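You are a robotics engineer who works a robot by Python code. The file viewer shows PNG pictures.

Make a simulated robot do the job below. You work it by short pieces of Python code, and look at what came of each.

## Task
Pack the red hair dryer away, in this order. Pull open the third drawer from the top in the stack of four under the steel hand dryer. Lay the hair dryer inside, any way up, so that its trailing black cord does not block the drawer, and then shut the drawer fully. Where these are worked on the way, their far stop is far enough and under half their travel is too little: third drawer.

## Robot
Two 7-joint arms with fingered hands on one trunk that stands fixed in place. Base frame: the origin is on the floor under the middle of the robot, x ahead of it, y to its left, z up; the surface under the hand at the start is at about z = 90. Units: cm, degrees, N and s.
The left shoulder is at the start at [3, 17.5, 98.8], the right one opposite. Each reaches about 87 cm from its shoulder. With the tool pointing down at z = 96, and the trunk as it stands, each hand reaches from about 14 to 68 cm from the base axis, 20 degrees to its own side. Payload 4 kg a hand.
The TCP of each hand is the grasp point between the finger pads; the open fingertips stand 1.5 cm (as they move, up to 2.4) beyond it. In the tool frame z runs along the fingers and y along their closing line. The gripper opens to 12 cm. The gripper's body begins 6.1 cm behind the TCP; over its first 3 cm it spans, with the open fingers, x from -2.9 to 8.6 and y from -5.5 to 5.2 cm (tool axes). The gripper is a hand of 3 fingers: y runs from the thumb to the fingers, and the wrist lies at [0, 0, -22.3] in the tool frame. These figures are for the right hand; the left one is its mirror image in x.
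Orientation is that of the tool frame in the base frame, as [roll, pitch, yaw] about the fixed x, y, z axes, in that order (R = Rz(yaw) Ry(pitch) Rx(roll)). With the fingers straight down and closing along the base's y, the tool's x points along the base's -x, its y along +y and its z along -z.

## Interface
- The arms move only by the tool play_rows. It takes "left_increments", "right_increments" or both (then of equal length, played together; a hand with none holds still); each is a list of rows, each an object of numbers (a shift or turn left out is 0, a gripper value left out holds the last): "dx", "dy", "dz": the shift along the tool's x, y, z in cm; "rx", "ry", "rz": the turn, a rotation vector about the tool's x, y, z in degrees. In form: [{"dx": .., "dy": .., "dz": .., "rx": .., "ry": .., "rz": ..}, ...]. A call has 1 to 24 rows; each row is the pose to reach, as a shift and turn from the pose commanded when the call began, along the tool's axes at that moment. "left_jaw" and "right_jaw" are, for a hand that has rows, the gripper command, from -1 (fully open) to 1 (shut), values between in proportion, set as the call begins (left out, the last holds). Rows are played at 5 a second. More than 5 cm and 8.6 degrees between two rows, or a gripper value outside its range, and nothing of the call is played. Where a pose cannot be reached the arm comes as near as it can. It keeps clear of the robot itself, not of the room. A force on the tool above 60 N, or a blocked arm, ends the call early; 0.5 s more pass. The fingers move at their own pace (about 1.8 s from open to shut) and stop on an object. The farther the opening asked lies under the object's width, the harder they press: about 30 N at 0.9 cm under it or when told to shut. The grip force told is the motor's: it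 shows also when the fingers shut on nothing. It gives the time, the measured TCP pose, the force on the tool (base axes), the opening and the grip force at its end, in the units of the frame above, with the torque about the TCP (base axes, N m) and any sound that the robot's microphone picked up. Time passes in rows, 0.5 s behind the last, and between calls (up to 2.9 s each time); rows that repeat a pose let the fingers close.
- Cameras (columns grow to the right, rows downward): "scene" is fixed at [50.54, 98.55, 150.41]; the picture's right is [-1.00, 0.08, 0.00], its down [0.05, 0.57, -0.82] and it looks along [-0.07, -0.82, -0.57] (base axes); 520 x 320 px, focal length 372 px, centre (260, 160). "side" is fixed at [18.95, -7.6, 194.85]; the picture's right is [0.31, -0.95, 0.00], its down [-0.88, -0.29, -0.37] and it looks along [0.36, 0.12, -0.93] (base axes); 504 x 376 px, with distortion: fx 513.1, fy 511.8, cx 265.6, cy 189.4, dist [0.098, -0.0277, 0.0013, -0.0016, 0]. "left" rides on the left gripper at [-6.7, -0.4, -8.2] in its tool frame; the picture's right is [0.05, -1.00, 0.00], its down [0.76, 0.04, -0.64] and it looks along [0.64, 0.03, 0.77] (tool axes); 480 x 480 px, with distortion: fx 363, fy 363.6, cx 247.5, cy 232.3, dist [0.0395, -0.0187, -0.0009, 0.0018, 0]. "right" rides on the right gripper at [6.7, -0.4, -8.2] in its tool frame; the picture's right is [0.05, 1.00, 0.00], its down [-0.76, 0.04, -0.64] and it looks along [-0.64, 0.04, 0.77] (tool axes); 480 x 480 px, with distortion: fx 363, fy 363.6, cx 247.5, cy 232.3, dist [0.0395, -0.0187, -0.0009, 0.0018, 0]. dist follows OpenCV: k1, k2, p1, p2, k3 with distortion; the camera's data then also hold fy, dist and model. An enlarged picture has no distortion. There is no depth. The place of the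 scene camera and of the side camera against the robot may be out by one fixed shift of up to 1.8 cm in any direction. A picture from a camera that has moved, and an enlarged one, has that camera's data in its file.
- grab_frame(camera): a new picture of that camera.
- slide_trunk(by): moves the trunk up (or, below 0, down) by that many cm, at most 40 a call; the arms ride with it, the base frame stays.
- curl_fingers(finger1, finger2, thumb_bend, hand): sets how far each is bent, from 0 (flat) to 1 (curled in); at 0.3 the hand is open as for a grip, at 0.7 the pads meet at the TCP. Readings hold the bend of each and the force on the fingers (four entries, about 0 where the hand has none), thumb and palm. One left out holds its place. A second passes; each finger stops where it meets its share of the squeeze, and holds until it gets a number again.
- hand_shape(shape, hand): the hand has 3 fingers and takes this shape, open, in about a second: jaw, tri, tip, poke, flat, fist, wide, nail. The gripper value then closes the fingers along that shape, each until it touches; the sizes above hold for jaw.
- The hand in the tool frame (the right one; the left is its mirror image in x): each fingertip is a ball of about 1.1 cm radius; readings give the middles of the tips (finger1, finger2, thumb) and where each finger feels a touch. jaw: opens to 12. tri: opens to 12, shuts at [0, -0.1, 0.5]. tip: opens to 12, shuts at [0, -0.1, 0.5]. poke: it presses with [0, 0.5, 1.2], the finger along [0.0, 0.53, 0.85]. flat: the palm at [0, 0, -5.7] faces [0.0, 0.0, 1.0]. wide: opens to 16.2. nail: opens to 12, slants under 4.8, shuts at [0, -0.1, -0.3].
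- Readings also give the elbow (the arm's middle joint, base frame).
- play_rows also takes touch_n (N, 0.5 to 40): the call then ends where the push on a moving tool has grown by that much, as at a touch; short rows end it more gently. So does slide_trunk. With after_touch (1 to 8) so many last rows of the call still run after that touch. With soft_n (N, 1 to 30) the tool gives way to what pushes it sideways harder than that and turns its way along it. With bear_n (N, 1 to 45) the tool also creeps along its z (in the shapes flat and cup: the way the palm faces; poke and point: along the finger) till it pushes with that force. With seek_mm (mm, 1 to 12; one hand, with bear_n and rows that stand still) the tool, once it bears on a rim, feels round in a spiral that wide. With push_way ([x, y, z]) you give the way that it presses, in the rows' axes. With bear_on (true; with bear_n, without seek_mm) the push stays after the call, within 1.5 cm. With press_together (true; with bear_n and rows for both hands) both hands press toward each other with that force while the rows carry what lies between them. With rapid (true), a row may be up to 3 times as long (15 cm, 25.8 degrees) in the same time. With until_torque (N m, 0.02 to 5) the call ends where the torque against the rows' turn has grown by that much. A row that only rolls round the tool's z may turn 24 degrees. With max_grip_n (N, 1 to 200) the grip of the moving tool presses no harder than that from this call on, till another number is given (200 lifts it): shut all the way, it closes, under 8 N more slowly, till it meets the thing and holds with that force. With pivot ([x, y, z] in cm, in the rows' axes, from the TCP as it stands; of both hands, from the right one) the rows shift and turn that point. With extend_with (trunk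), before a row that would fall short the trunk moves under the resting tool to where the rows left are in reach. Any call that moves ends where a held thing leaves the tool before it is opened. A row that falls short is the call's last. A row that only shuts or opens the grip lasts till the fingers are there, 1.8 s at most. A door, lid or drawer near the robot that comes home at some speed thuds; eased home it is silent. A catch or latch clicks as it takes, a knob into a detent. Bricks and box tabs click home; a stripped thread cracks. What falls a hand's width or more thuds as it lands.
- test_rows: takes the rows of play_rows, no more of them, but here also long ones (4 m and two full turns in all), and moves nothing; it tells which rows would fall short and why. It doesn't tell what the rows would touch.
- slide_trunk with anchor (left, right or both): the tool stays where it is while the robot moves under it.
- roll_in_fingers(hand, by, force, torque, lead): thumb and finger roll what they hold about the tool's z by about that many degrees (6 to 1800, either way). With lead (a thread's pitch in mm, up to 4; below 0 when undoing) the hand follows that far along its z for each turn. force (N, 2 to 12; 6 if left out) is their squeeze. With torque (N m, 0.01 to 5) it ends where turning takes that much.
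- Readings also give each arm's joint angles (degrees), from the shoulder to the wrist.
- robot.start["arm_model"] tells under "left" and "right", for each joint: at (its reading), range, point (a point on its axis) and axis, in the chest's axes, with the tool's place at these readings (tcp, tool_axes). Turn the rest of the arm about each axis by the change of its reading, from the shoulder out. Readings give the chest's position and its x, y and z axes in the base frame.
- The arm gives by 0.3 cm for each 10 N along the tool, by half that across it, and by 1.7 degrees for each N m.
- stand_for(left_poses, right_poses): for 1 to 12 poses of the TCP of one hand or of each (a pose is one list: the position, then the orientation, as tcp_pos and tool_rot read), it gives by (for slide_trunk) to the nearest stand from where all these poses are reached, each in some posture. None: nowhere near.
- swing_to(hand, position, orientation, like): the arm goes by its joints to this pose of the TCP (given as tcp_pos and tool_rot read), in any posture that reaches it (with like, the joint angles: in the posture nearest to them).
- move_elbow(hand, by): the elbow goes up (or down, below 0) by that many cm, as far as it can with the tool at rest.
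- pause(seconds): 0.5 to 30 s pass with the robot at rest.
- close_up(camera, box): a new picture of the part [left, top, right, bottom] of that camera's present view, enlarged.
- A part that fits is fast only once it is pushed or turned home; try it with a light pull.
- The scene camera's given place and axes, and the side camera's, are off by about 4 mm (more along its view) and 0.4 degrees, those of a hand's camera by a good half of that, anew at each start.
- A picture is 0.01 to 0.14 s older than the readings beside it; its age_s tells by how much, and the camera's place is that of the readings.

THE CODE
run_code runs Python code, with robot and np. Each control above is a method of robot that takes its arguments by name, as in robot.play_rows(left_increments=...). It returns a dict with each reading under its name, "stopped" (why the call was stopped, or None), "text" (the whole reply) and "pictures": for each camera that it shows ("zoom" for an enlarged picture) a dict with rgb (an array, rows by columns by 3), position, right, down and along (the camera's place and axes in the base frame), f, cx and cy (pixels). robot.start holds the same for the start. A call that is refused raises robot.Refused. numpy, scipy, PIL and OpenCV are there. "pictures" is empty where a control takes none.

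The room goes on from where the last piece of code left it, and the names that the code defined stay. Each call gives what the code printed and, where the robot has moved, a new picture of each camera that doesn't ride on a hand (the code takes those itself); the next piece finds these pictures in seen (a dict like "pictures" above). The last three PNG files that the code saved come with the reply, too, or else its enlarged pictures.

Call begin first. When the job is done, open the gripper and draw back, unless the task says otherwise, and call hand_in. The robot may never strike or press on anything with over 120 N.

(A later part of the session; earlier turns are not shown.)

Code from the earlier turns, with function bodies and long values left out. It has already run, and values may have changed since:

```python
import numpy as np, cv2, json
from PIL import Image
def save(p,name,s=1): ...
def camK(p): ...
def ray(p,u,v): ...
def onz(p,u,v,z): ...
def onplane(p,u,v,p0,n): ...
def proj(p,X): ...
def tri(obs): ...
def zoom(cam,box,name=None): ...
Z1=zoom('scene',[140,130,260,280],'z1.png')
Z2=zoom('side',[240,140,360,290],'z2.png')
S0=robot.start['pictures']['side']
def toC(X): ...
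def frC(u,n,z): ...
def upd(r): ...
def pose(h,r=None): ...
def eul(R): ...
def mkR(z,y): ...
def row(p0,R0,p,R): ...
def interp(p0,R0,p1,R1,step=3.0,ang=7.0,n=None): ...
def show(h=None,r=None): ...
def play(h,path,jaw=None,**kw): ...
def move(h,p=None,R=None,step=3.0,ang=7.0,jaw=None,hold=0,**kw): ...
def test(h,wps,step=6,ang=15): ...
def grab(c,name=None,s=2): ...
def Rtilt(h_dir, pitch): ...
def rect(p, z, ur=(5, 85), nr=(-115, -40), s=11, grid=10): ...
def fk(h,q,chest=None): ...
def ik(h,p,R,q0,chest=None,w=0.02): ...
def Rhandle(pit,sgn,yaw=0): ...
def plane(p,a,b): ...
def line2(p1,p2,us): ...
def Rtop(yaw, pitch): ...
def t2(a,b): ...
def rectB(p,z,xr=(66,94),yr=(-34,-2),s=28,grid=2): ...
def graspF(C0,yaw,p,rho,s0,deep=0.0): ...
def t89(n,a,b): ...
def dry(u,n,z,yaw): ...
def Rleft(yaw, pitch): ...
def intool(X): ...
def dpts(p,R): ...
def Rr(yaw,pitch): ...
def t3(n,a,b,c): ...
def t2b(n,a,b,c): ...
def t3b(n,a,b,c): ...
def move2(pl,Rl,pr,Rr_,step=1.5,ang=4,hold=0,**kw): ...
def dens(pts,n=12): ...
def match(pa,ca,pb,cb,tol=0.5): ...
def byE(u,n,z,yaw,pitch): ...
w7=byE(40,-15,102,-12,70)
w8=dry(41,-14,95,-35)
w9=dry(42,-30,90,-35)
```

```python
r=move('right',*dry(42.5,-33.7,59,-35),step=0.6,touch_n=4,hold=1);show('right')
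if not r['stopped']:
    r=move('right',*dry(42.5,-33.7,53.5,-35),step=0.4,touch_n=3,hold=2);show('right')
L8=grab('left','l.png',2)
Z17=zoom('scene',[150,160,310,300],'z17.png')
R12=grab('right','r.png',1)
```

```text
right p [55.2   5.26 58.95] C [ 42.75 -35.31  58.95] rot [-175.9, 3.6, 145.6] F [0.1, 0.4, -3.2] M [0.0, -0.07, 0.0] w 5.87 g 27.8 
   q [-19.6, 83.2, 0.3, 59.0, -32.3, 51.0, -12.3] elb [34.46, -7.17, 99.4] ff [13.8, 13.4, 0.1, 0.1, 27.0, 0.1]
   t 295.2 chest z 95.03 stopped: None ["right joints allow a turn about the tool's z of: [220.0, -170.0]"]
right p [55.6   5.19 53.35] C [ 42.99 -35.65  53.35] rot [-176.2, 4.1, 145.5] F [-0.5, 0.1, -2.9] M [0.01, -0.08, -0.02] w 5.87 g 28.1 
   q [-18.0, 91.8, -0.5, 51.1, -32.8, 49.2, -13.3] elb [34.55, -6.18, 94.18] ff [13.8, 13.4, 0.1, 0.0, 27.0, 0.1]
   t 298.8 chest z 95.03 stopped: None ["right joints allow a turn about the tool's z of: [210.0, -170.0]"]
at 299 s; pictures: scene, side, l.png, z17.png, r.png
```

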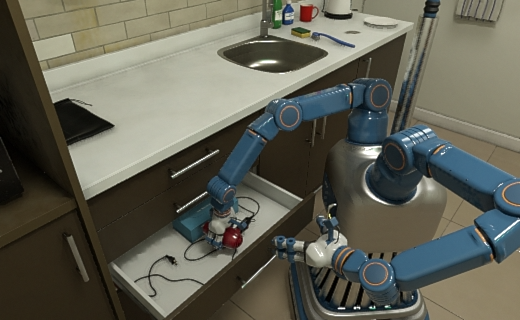

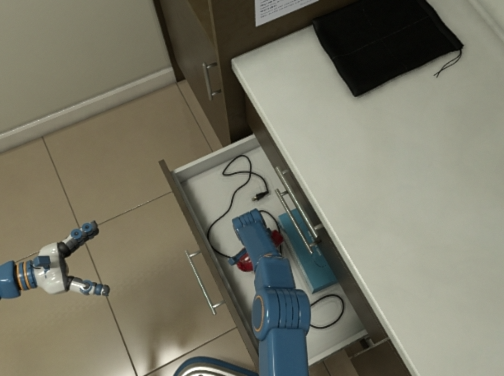

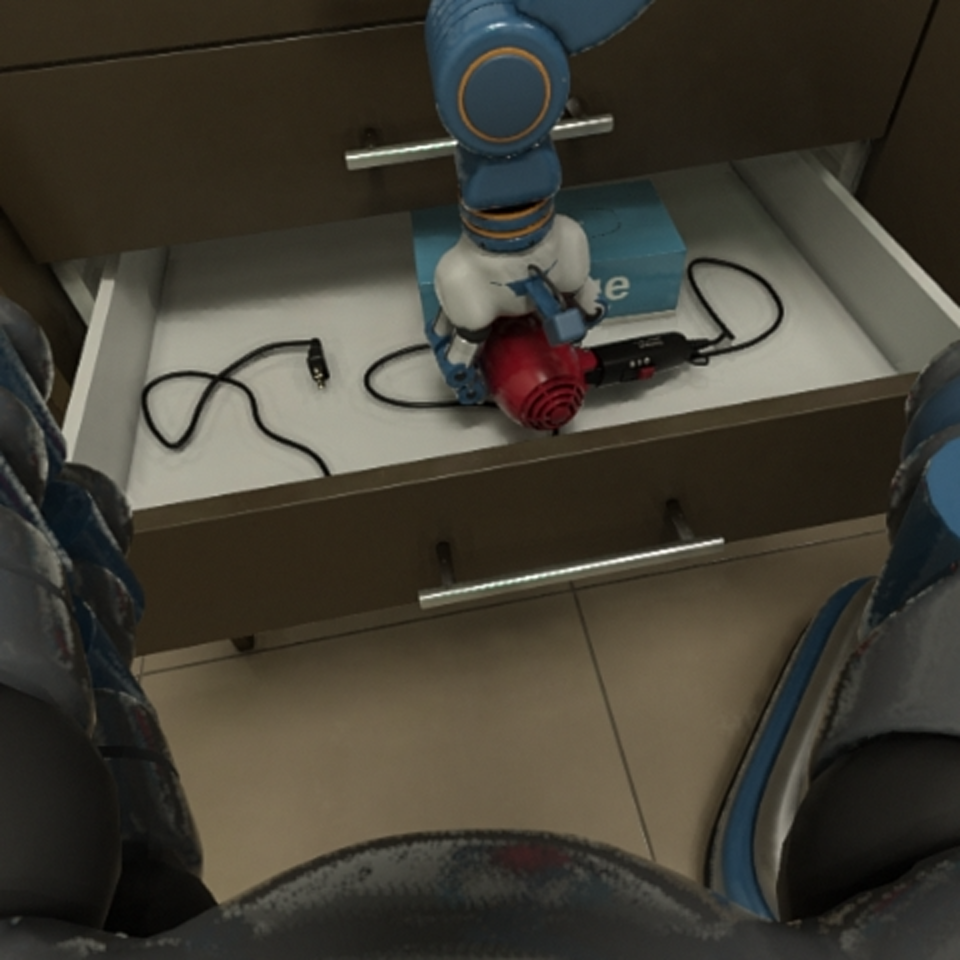

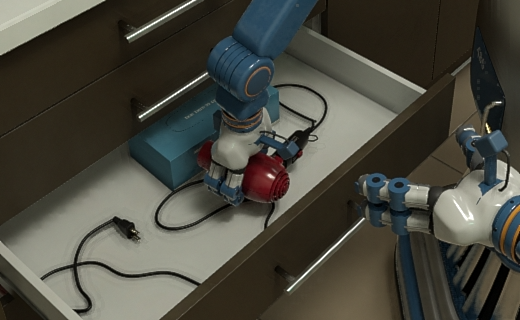

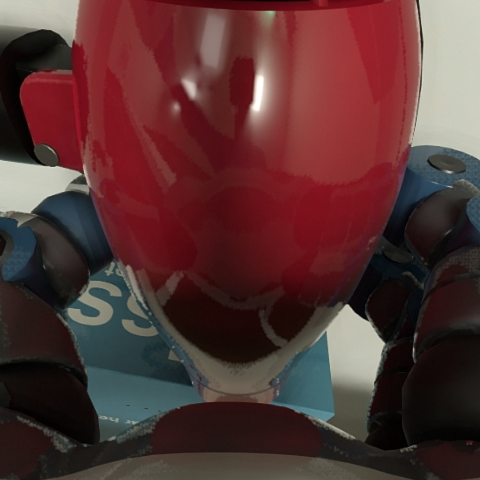

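```python
r=move('right',*dry(42.5,-33.5,49.3,-35),step=0.18,touch_n=2.5);show('right')
r=upd(robot.pause(seconds=0.8));show('right')
L8=grab('left','l.png',2)
```

```text
STOP stopped in row 16 (right hand): the force on the tool changed by as much as was asked; the commanded pose now lies on the row's line, as far along as the tool got
right p [55.21  5.31 50.78] C [ 42.79 -35.28  50.78] rot [-175.8, 4.1, 145.1] F [0.7, -0.1, -2.2] M [-0.21, 0.07, 0.02] w 5.87 g 27.8 
   q [-17.4, 96.0, -0.7, 46.8, -32.6, 49.3, -13.6] elb [34.13, -6.11, 92.17] ff [14.9, 14.0, 0.0, 0.0, 27.8, 0.0]
   t 302.5 chest z 95.03 stopped: stopped in row 16 (right hand): the force on the tool changed by as much as was asked; the commanded pose now lies on the row's line, as far along as the tool got ["right joints allow a turn about the tool's z of: [210.0, -170.0]", "stopped in row 16 (right hand): the force on the tool changed by as much as was asked; the commanded pose now lies on the row's line, as far along as the tool got"]
right p [55.21  5.3  50.79] C [ 42.79 -35.29  50.79] rot [-175.8, 4.1, 145.1] F [0.0, 1.3, -1.7] M [-0.2, 0.08, 0.03] w 5.87 g 28.3 
   q [-17.4, 95.9, -0.7, 47.0, -32.6, 49.2, -13.5] elb [34.21, -5.96, 91.89] ff [15.1, 14.1, 0.0, 0.0, 27.8, 0.1]
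   t 303.3 chest z 95.03 stopped: None []
at 303 s; pictures: scene, side, l.png
```

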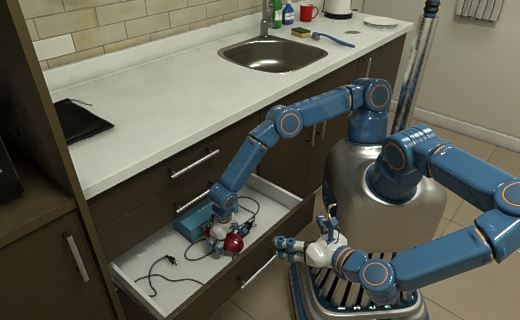

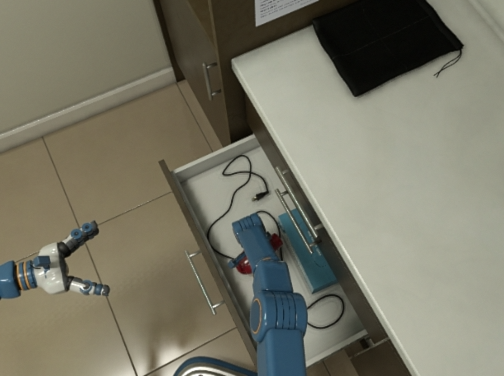

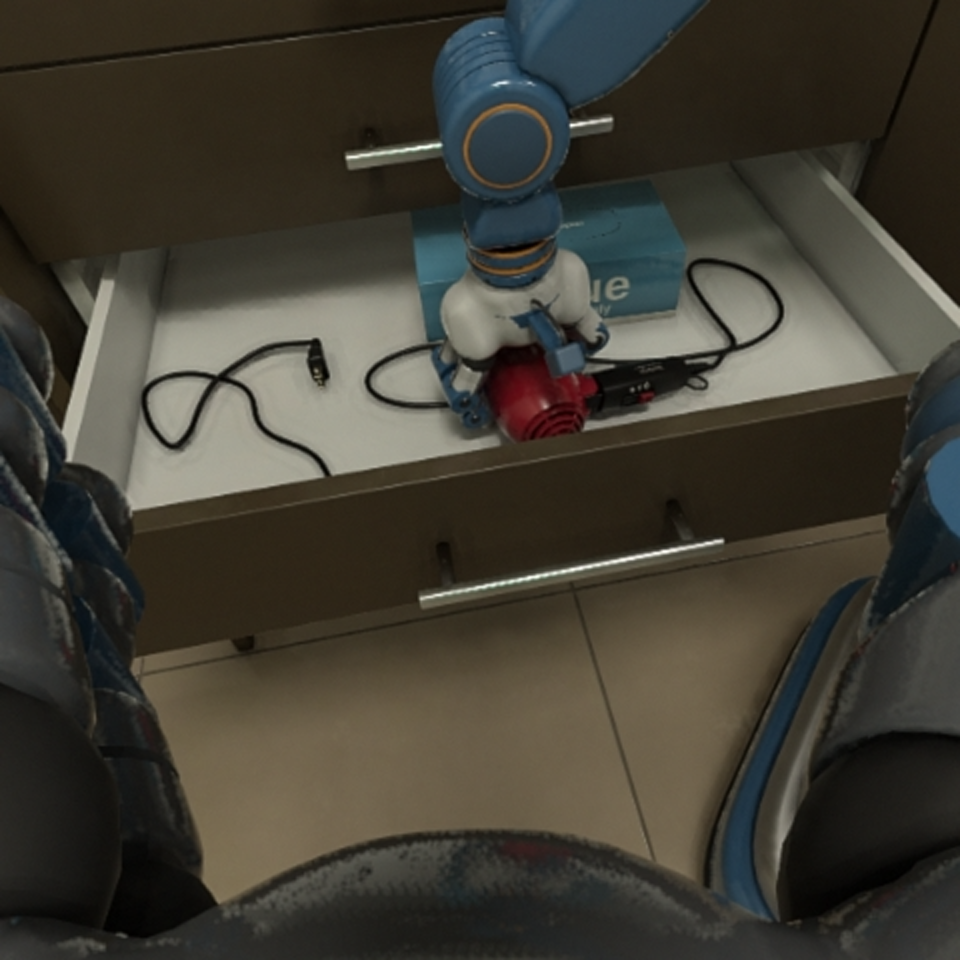

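```python
pf,Rf=graspF(frC(42.5,-33.5,49.9),-35,86,8.5,1.7,0.6)
r=move('right',pf,Rf,step=0.1,ang=0.5,touch_n=2.5);r=upd(robot.pause(seconds=0.8));show('right')
```

```text
STOP stopped in row 5 (right hand): the force on the tool changed by as much as was asked; the commanded pose now lies on the row's line, as far along as the tool got
right p [55.1   5.18 50.8 ] C [ 42.62 -35.3   50.8 ] rot [-174.6, 4.1, 145.2] F [-0.3, 1.7, -1.5] M [-0.1, 0.02, 0.0] w 5.88 g 27.6 
   q [-17.6, 97.0, -0.8, 44.7, -32.4, 51.5, -14.0] elb [34.15, -5.67, 91.32] ff [13.9, 14.0, 0.0, 0.0, 26.5, 0.0]
   t 305.6 chest z 95.03 stopped: None []
at 306 s; pictures: scene, side
```

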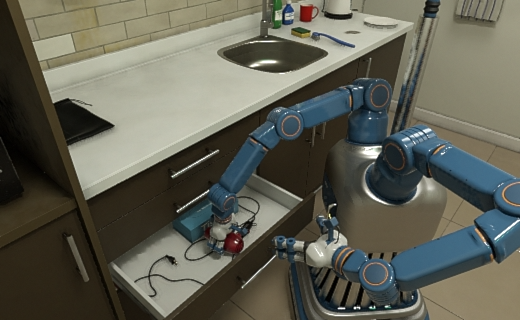

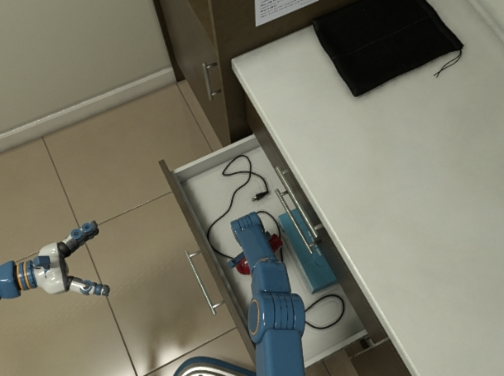

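```python
p,R=pose('right')
r=move('right',p-[0,0,0.1],R,jaw=-0.25,hold=4)
r=move('right',p-[0,0,0.1],R,jaw=-0.6,hold=4);show('right')
r=move('right',p+[0,0,9],R,step=0.6,touch_n=4);show('right')
if not r['stopped']:
    r=move('right',frC(36,-27,80),R,step=1.5,hold=2);show('right')
L8=grab('left','l.png',2)
Z17=zoom('scene',[100,160,320,320],'z17.png')
```

```text
right p [55.02  5.05 50.67] C [ 42.48 -35.33  50.67] rot [-174.8, 3.9, 145.7] F [0.3, -0.9, 0.0] M [0.02, 0.02, 0.0] w 9.45 g 0.0 
   q [-17.5, 96.8, -0.8, 45.4, -32.6, 50.9, -14.3] elb [34.24, -5.83, 91.16] ff [0.0, 0.0, 0.1, 0.0, 0.1, 0.1]
   t 308.0 chest z 95.03 stopped: None ["right joints allow a turn about the tool's z of: [210.0, -160.0]"]
right p [55.27  5.46 59.69] C [ 42.94 -35.22  59.69] rot [-174.3, 4.3, 145.2] F [0.6, -0.9, 0.0] M [-0.03, -0.02, -0.02] w 9.45 g 0.0 
   q [-21.0, 83.3, -0.6, 57.7, -31.5, 53.4, -12.0] elb [34.27, -6.34, 99.64] ff [0.1, 0.0, 0.0, 0.0, 0.0, 0.1]
   t 312.2 chest z 95.03 stopped: None ["right joints allow a turn about the tool's z of: [220.0, -170.0]"]
right p [44.37  6.32 80.12] C [ 35.84 -26.91  80.12] rot [-174.7, 4.1, 145.2] F [0.5, 0.2, -0.8] M [0.0, 0.02, -0.03] w 9.45 g 0.2 
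   q [-32.4, 48.5, 1.5, 92.6, -28.0, 57.5, -2.5] elb [25.99, -10.21, 118.13] ff [0.0, 0.0, 0.1, 0.0, 0.0, 0.0]
   t 316.1 chest z 95.03 stopped: None ["right joints allow a turn about the tool's z of: [240.0, -190.0]"]
at 316 s; pictures: scene, side, l.png, z17.png
```

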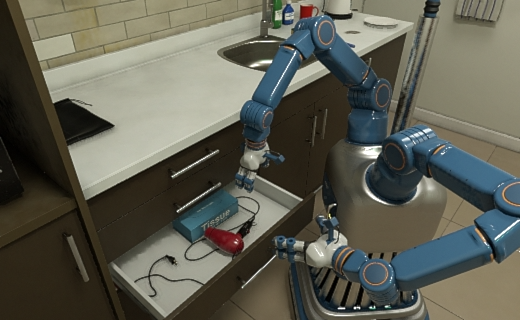

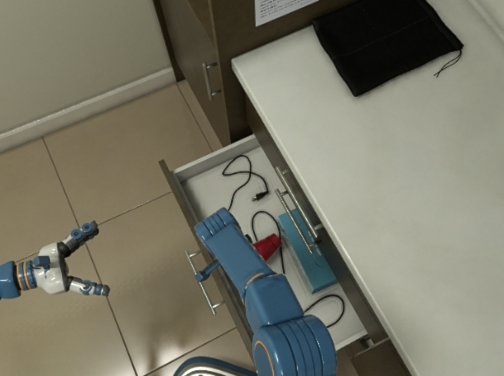

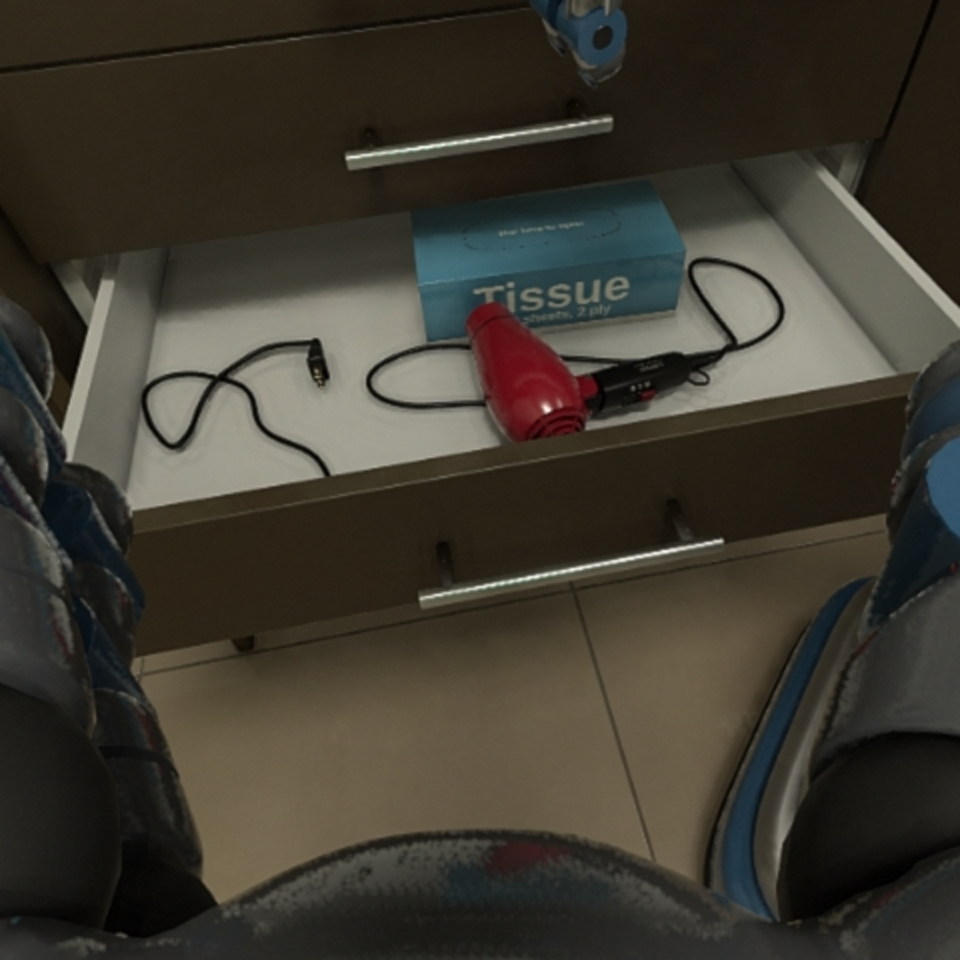

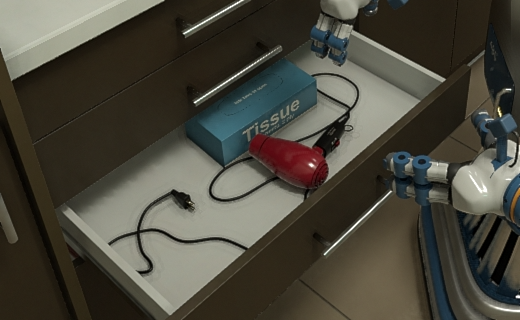

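```python
Rv2=Rtilt([0.8,0.6,0],106)
test('right',[([38,-8,90],Rv2)])
r=move('right',[38,-8,90],Rv2,jaw=-1,step=2,hold=3);show('right')
R13=grab('right','r.png')
print('dryer top',toC(tri([(L8,548/2,400/2),(Z17,300,160)])[0]))
print('right loop top',tri([(L8,710/2,260/2),(Z17,325,74)]),toC(tri([(L8,710/2,260/2),(Z17,325,74)])[0]))
```

```text
every row is in reach
right fingertips at the last pose, as now bent (base frame): [[33.4, -4.2, 89.9], [35.7, -2.5, 89.1], [41.7, -12.8, 89.7]]
right p [37.97 -7.89 89.86] C [ 21.27 -32.43  89.86] rot [179.7, -16.4, -143.1] F [0.3, -0.3, -0.1] M [0.02, -0.02, -0.02] w 11.93 g 0.2 
   q [-9.2, 28.2, 19.5, 103.8, -28.0, 78.9, -83.1] elb [21.45, -23.2, 122.8] ff [0.1, 0.0, 0.1, 0.1, 0.0, 0.0]
   t 319.1 chest z 95.03 stopped: None ["right joints allow a turn about the tool's z of: [340.0, -120.0]"]
dryer top [ 40.87 -34.97  49.32]
right loop top (array([ 48.38, -14.65,  53.3 ]), [0.45, 0.45]) [ 23.85 -44.57  53.3 ]
at 319 s; pictures: scene, side, r.png
```

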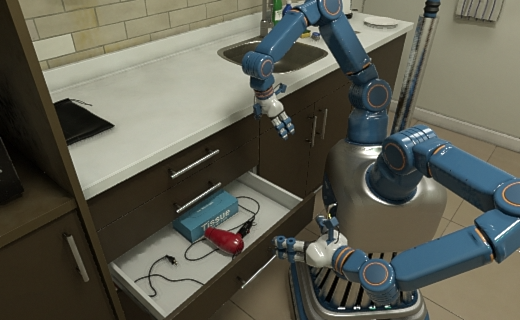

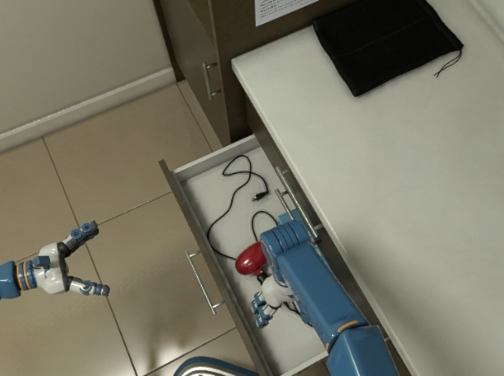

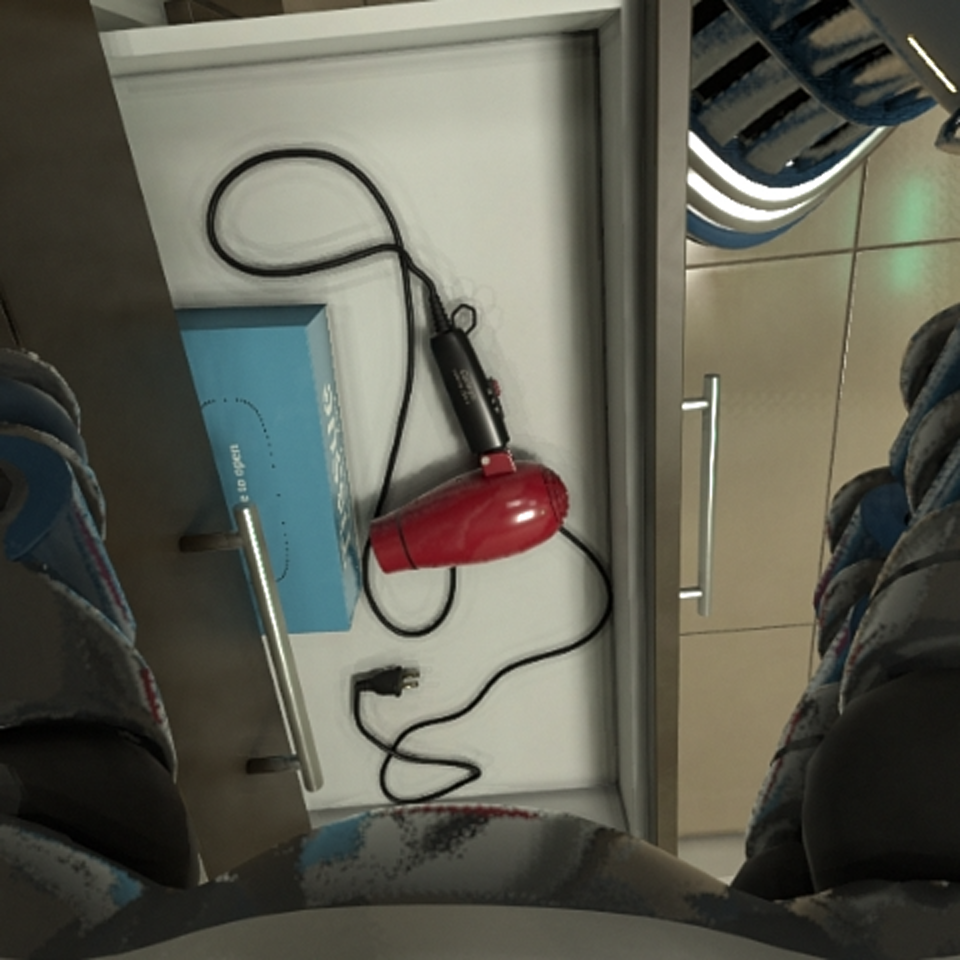

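```python
print('right loop',toC(tri([(L8,700/2,262/2),(R13,211/2,225/2)])[0]),toC(tri([(L8,780/2,310/2),(R13,300/2,153/2)])[0]))
print('h3',toC(onz(R13,711/2,377/2,51.05)),toC(onz(R13,705/2,612/2,51.05)))
print('tissue',toC(onz(R13,308/2,319/2,54.66)),toC(onz(R13,350/2,629/2,54.75)))
Rh=Rhandle(15,1)
test('left',[(frC(46,-4,66),Rh),(frC(43.5,-9,53),Rh),(frC(43.5,-17.5,51),Rh),(frC(43.5,-30,51),Rh),(frC(43.5,-46.5,51),Rh)])
r=move('left',frC(46,-4,66),Rh,step=2.5,jaw=0.3)
r=move('left',frC(43.5,-11,52),Rh,step=2,hold=3);show('left')
L9=grab('left','l.png',1)
```

```text
right loop [ 21.19 -50.98  47.6 ] [ 16.65 -43.78  46.67]
h3 [ 33.53 -17.47  51.05] [ 53.26 -17.36  51.05]
tissue [ 26.17 -43.59  54.66] [ 49.3  -44.93  54.75]
every row is in reach
left fingertips at the last pose, as now bent (base frame): [[64.2, -4.7, 57.5], [66.3, -2.6, 57.6], [62.5, -0.9, 43.9]]
left p [38.48 22.91 51.89] C [ 43.41 -11.01  51.89] rot [105.5, 0.0, 45.3] F [0.8, 0.7, 0.5] M [-0.02, -0.02, 0.0] w 4.08 g 0.1 
   q [107.3, 107.9, 56.6, 99.2, -36.3, 30.4, -112.7] elb [-3.1, 42.14, 73.34] ff [0.0, 0.0, 0.1, 0.0, 0.0, 0.0]
   t 324.4 chest z 95.03 stopped: None ["left joints allow a turn about the tool's z of: [70.0, -360.0]"]
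at 324 s; pictures: scene, side, l.png
```

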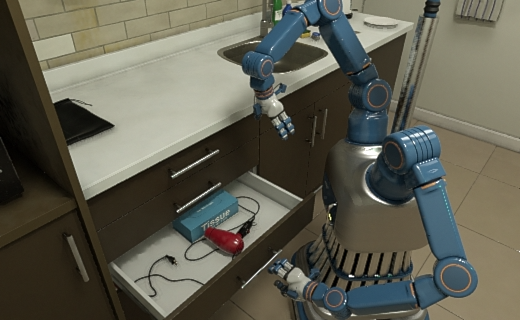

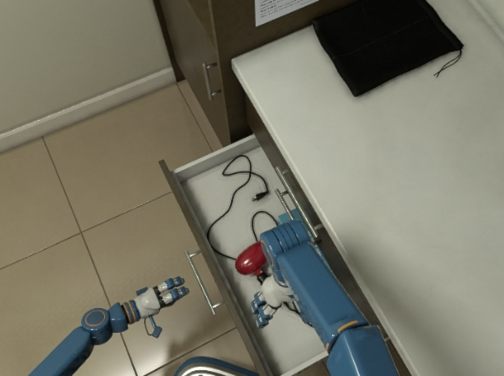

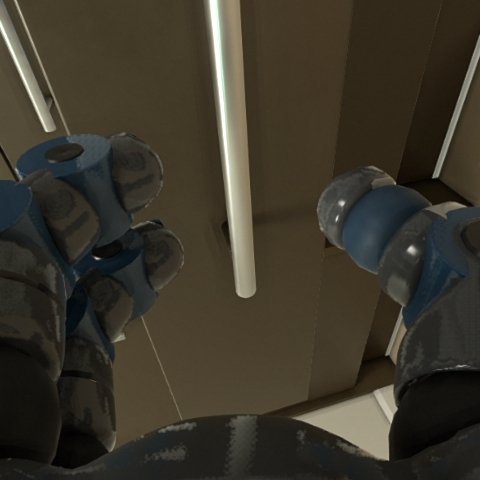

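```python
r=move('left',frC(43.5,-17,51),Rh,step=1.0)
r=move('left',frC(43.5,-21,51),Rh,step=0.25,touch_n=12);show('left')
if not r['stopped']:
    r=move('left',frC(43.5,-36,51),Rh,step=0.5,touch_n=12,hold=1);show('left')
R13=grab('right','r.png',1)
```

```text
left p [45.51 16.04 50.92] C [ 43.52 -20.84  50.92] rot [104.9, 0.0, 44.8] F [-0.3, 0.3, 0.4] M [-0.03, -0.03, -0.02] w 4.2 g 0.1 
   q [93.6, 114.3, 57.3, 93.3, -37.1, 21.6, -110.3] elb [4.15, 39.64, 70.35] ff [0.4, 0.7, 0.1, 0.0, 0.0, 0.0]
   t 330.2 chest z 95.03 stopped: None ["left joints allow a turn about the tool's z of: [70.0, -360.0]"]
left p [56.29  5.46 50.92] C [ 43.66 -35.94  50.92] rot [104.9, 0.1, 45.4] F [-0.7, 0.9, -0.2] M [0.0, 0.0, 0.01] w 4.16 g 0.0 
   q [66.9, 118.7, 60.1, 78.6, -11.4, 10.4, -127.1] elb [16.68, 34.72, 69.88] ff [0.4, 0.0, 0.0, 0.0, 0.0, 0.0]
   t 337.2 chest z 95.07 stopped: None ["left joints allow a turn about the tool's z of: [40.0, -360.0]"]
at 337 s; pictures: scene, side, r.png
```

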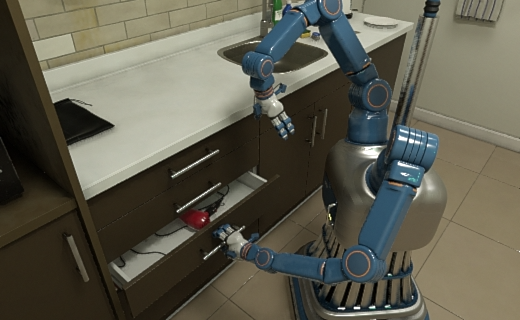

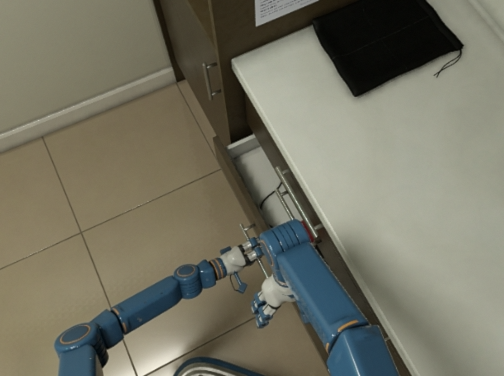

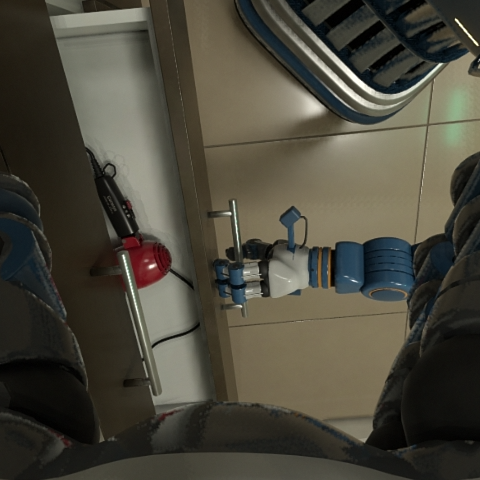

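```python
test('left',[(frC(43.5,-45,51),Rh),(frC(43.5,-49,51),Rh)])
r=move('left',frC(43.5,-45,51),Rh,step=0.45,touch_n=10);show('left')
if not r['stopped']:
    r=move('left',frC(43.5,-49,51),Rh,step=0.17,touch_n=8);show('left')
r=upd(robot.pause(seconds=1));show('left');print(r['left_fingertips'])
R14=grab('right','r.png',2)
Z17=zoom('scene',[80,130,280,310],'z17.png')
```

```text
every row is in reach
left fingertips at the last pose, as now bent (base frame): [[65.2, -5.9, 53.9], [67.3, -3.7, 53.9], [65.0, -3.6, 47.8]]
left p [62.55 -1.03 50.88] C [ 43.5  -44.96  50.88] rot [104.8, 0.2, 44.8] F [-1.3, 0.3, 0.1] M [-0.02, -0.02, -0.01] w 4.14 g 0.1 
   q [46.1, 118.3, 59.7, 61.6, 29.0, 13.1, -155.9] elb [24.93, 28.87, 72.49] ff [0.9, 0.3, 0.0, 0.1, 0.0, 0.0]
   t 341.9 chest z 94.98 stopped: None ["left joints allow a turn about the tool's z of: [10.0, -350.0]"]
STOP stopped in row 18 (left hand): the force on the tool changed by as much as was asked; the commanded pose now lies on the row's line, as far along as the tool got
left p [64.28 -2.81 51.18] C [ 43.47 -47.44  51.18] rot [104.7, -0.1, 44.8] F [-1.5, 1.8, 0.1] M [-0.03, -0.02, 0.02] w 4.15 g 0.1 
   q [39.6, 118.3, 59.0, 55.2, 36.4, 15.4, -159.2] elb [26.94, 26.25, 73.18] ff [1.5, 1.1, 0.0, 0.0, 0.0, 0.0]
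   t 346.1 chest z 94.97 stopped: stopped in row 18 (left hand): the force on the tool changed by as much as was asked; the commanded pose now lies on the row's line, as far along as the tool got ["left joints allow a turn about the tool's z of: [10.0, -350.0]", 'heard: click', "stopped in row 18 (left hand): the force on the tool changed by as much as was asked; the commanded pose now lies on the row's line, as far along as the tool got"]
left p [64.27 -2.76 51.04] C [ 43.49 -47.4   51.04] rot [105.1, -0.2, 45.0] F [-2.7, 2.3, 0.3] M [-0.08, -0.08, -0.04] w 4.18 g 0.0 
   q [39.9, 118.6, 59.5, 55.6, 36.4, 14.6, -159.7] elb [26.69, 26.59, 73.15] ff [1.8, 1.8, 0.0, 0.0, 0.0, 0.1]
   t 347.1 chest z 94.97 stopped: None []
[[-1.48, 3.09, 0.47], [1.45, 3.07, 0.49], [0.0, -3.33, 0.44]]
at 347 s; pictures: scene, side, r.png, z17.png
```

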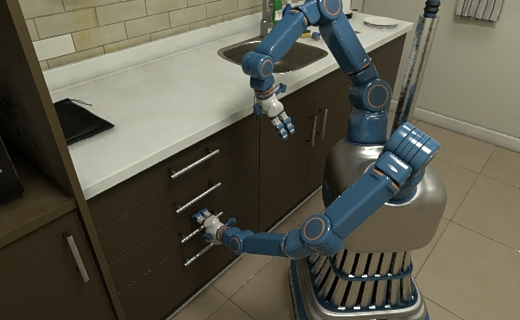

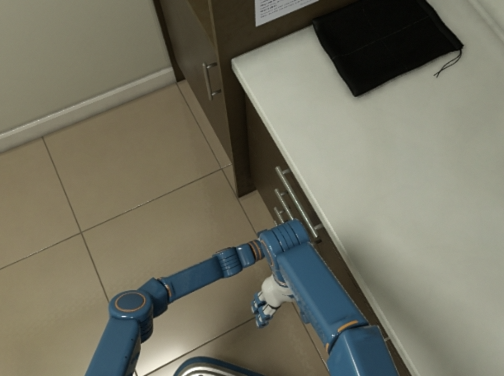

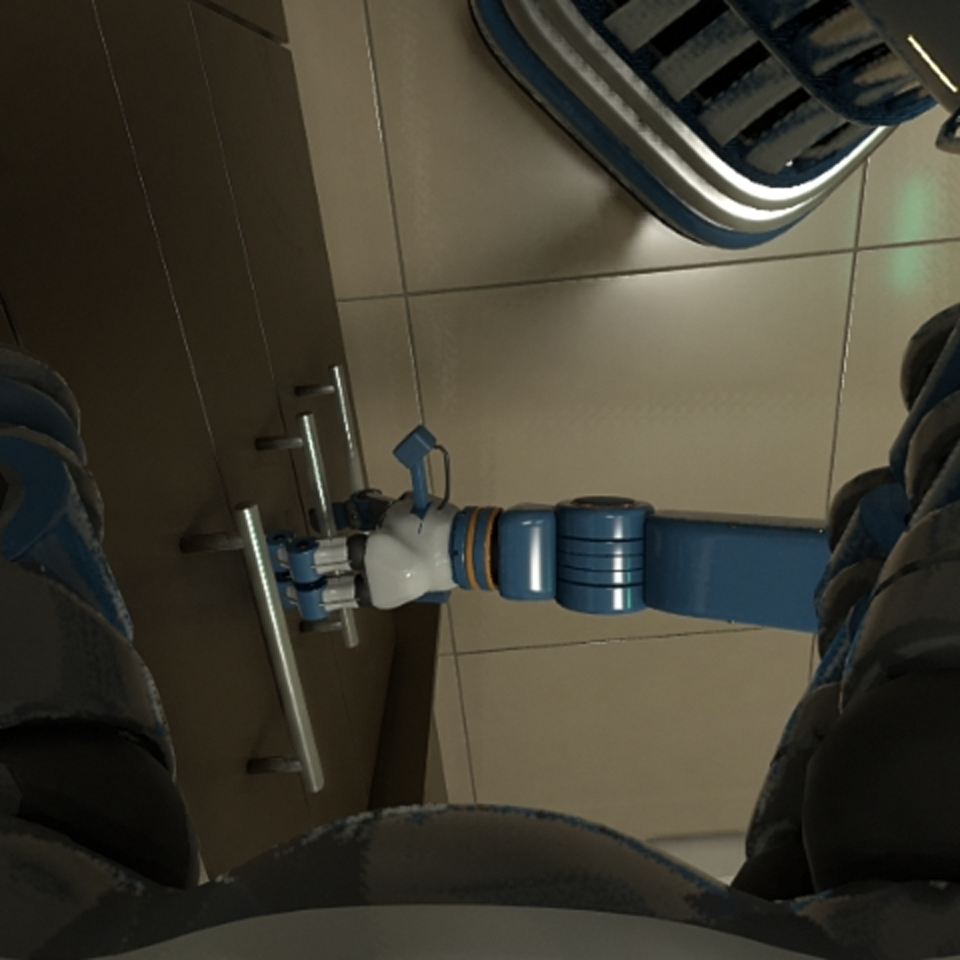

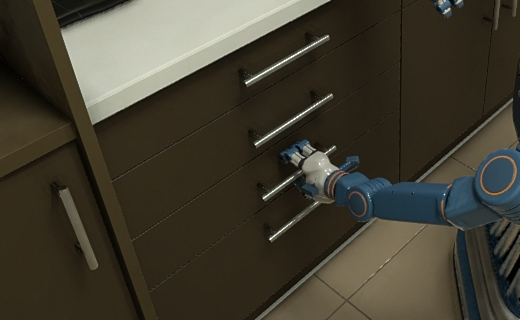

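```python
r=move('left',frC(43.5,-42,51.2),Rh,step=0.6)
r=move('left',frC(43.5,-28,55),Rh,step=1.5)
r=move('left',frC(50,5,72),Rhandle(25,1),step=2.5,jaw=-1)
r=move('right',[36,-28,108],Rtilt([1,0,0],85),step=2.5,hold=2)
r=upd(robot.pause(seconds=2));show()
Z1b=zoom('scene',[140,130,260,280]);Z2b=zoom('side',[240,140,360,290])
Image.fromarray(np.hstack([Z1['rgb'],Z1b['rgb']])).save('cmp1.png')
Image.fromarray(np.hstack([Z2['rgb'],Z2b['rgb']])).save('cmp2.png')
def shift(a,b,box):
    x0,y0,x1,y1=box;ga=cv2.cvtColor(a,cv2.COLOR_RGB2GRAY).astype(np.float32);gb=cv2.cvtColor(b,cv2.COLOR_RGB2GRAY).astype(np.float32)
    return np.round(cv2.phaseCorrelate(ga[y0:y1,x0:x1],gb[y0:y1,x0:x1],cv2.createHanningWindow((x1-x0,y1-y0),cv2.CV_32F))[0],2)
for nm,box in [('h1',(180,70,230,120)),('h2',(190,145,240,195)),('h3',(200,208,250,258)),('h4',(205,260,255,310))]:
    print(nm,shift(Z1['rgb'],Z1b['rgb'],box))
Sn=grab('side');print('bag',shift(S0['rgb'],Sn['rgb'],(400,5,480,90)))
```

```text
left p [31.96 38.82 72.  ] C [50.05  4.85 72.  ] rot [114.8, 0.1, 44.9] F [0.4, -0.2, 0.0] M [-0.01, -0.02, 0.0] w 11.84 g 0.0 
   q [107.0, 49.1, 49.3, 114.3, 23.1, 43.7, -138.0] elb [-2.34, 49.05, 105.01] ff [0.0, 0.0, 0.0, 0.0, 0.0, 0.1]
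right p [ 36.05 -27.93 107.94] C [  5.74 -45.24 107.94] rot [-179.9, 5.1, -179.7] F [-1.0, 0.1, -0.2] M [-0.04, -0.03, 0.0] w 11.91 g 0.0 
   q [5.6, -5.6, 8.8, 96.3, -19.6, 85.2, -86.9] elb [3.45, -28.56, 126.64] ff [0.0, 0.0, 0.0, 0.0, 0.0, 0.0]
   t 361.0 chest z 95.08 stopped: None []
h1 [-0.02  0.17]
h2 [-0.06  0.13]
h3 [-0.03  0.1 ]
h4 [-0.04  0.25]
bag [-0.03 -0.03]
at 361 s; pictures: scene, side, cmp1.png, cmp2.png
```

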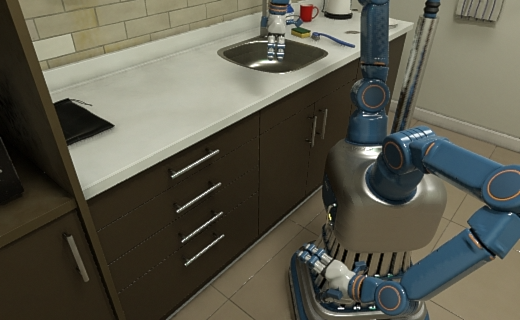

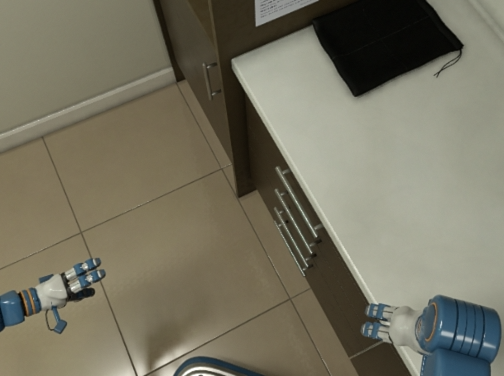

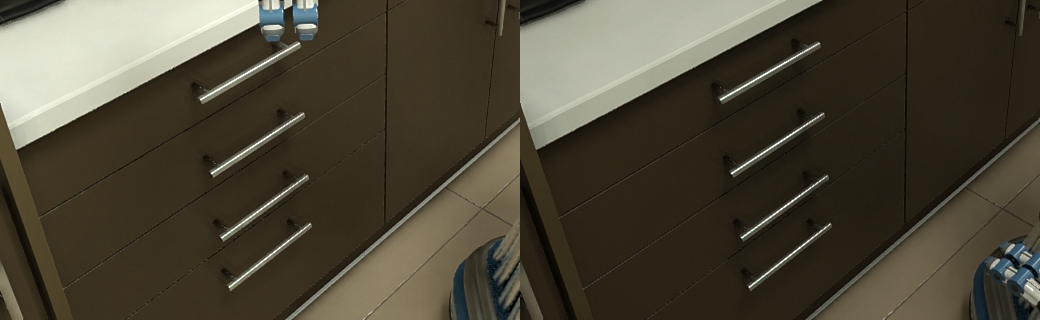

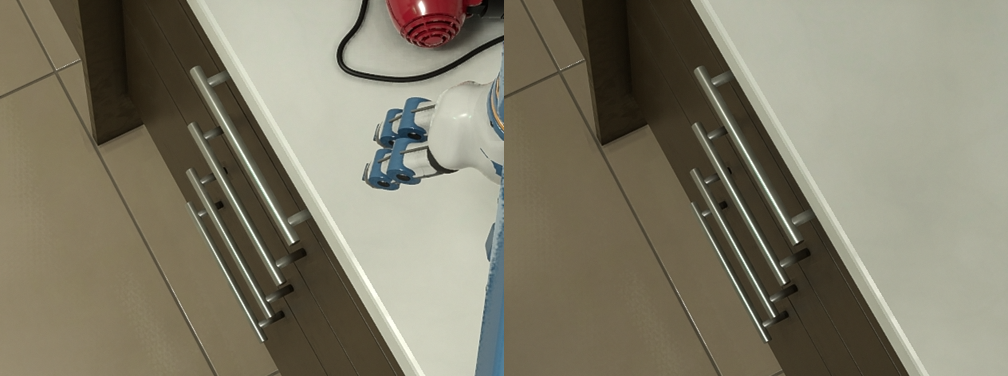

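Request:
hand_in()

```text
Handed in.
```

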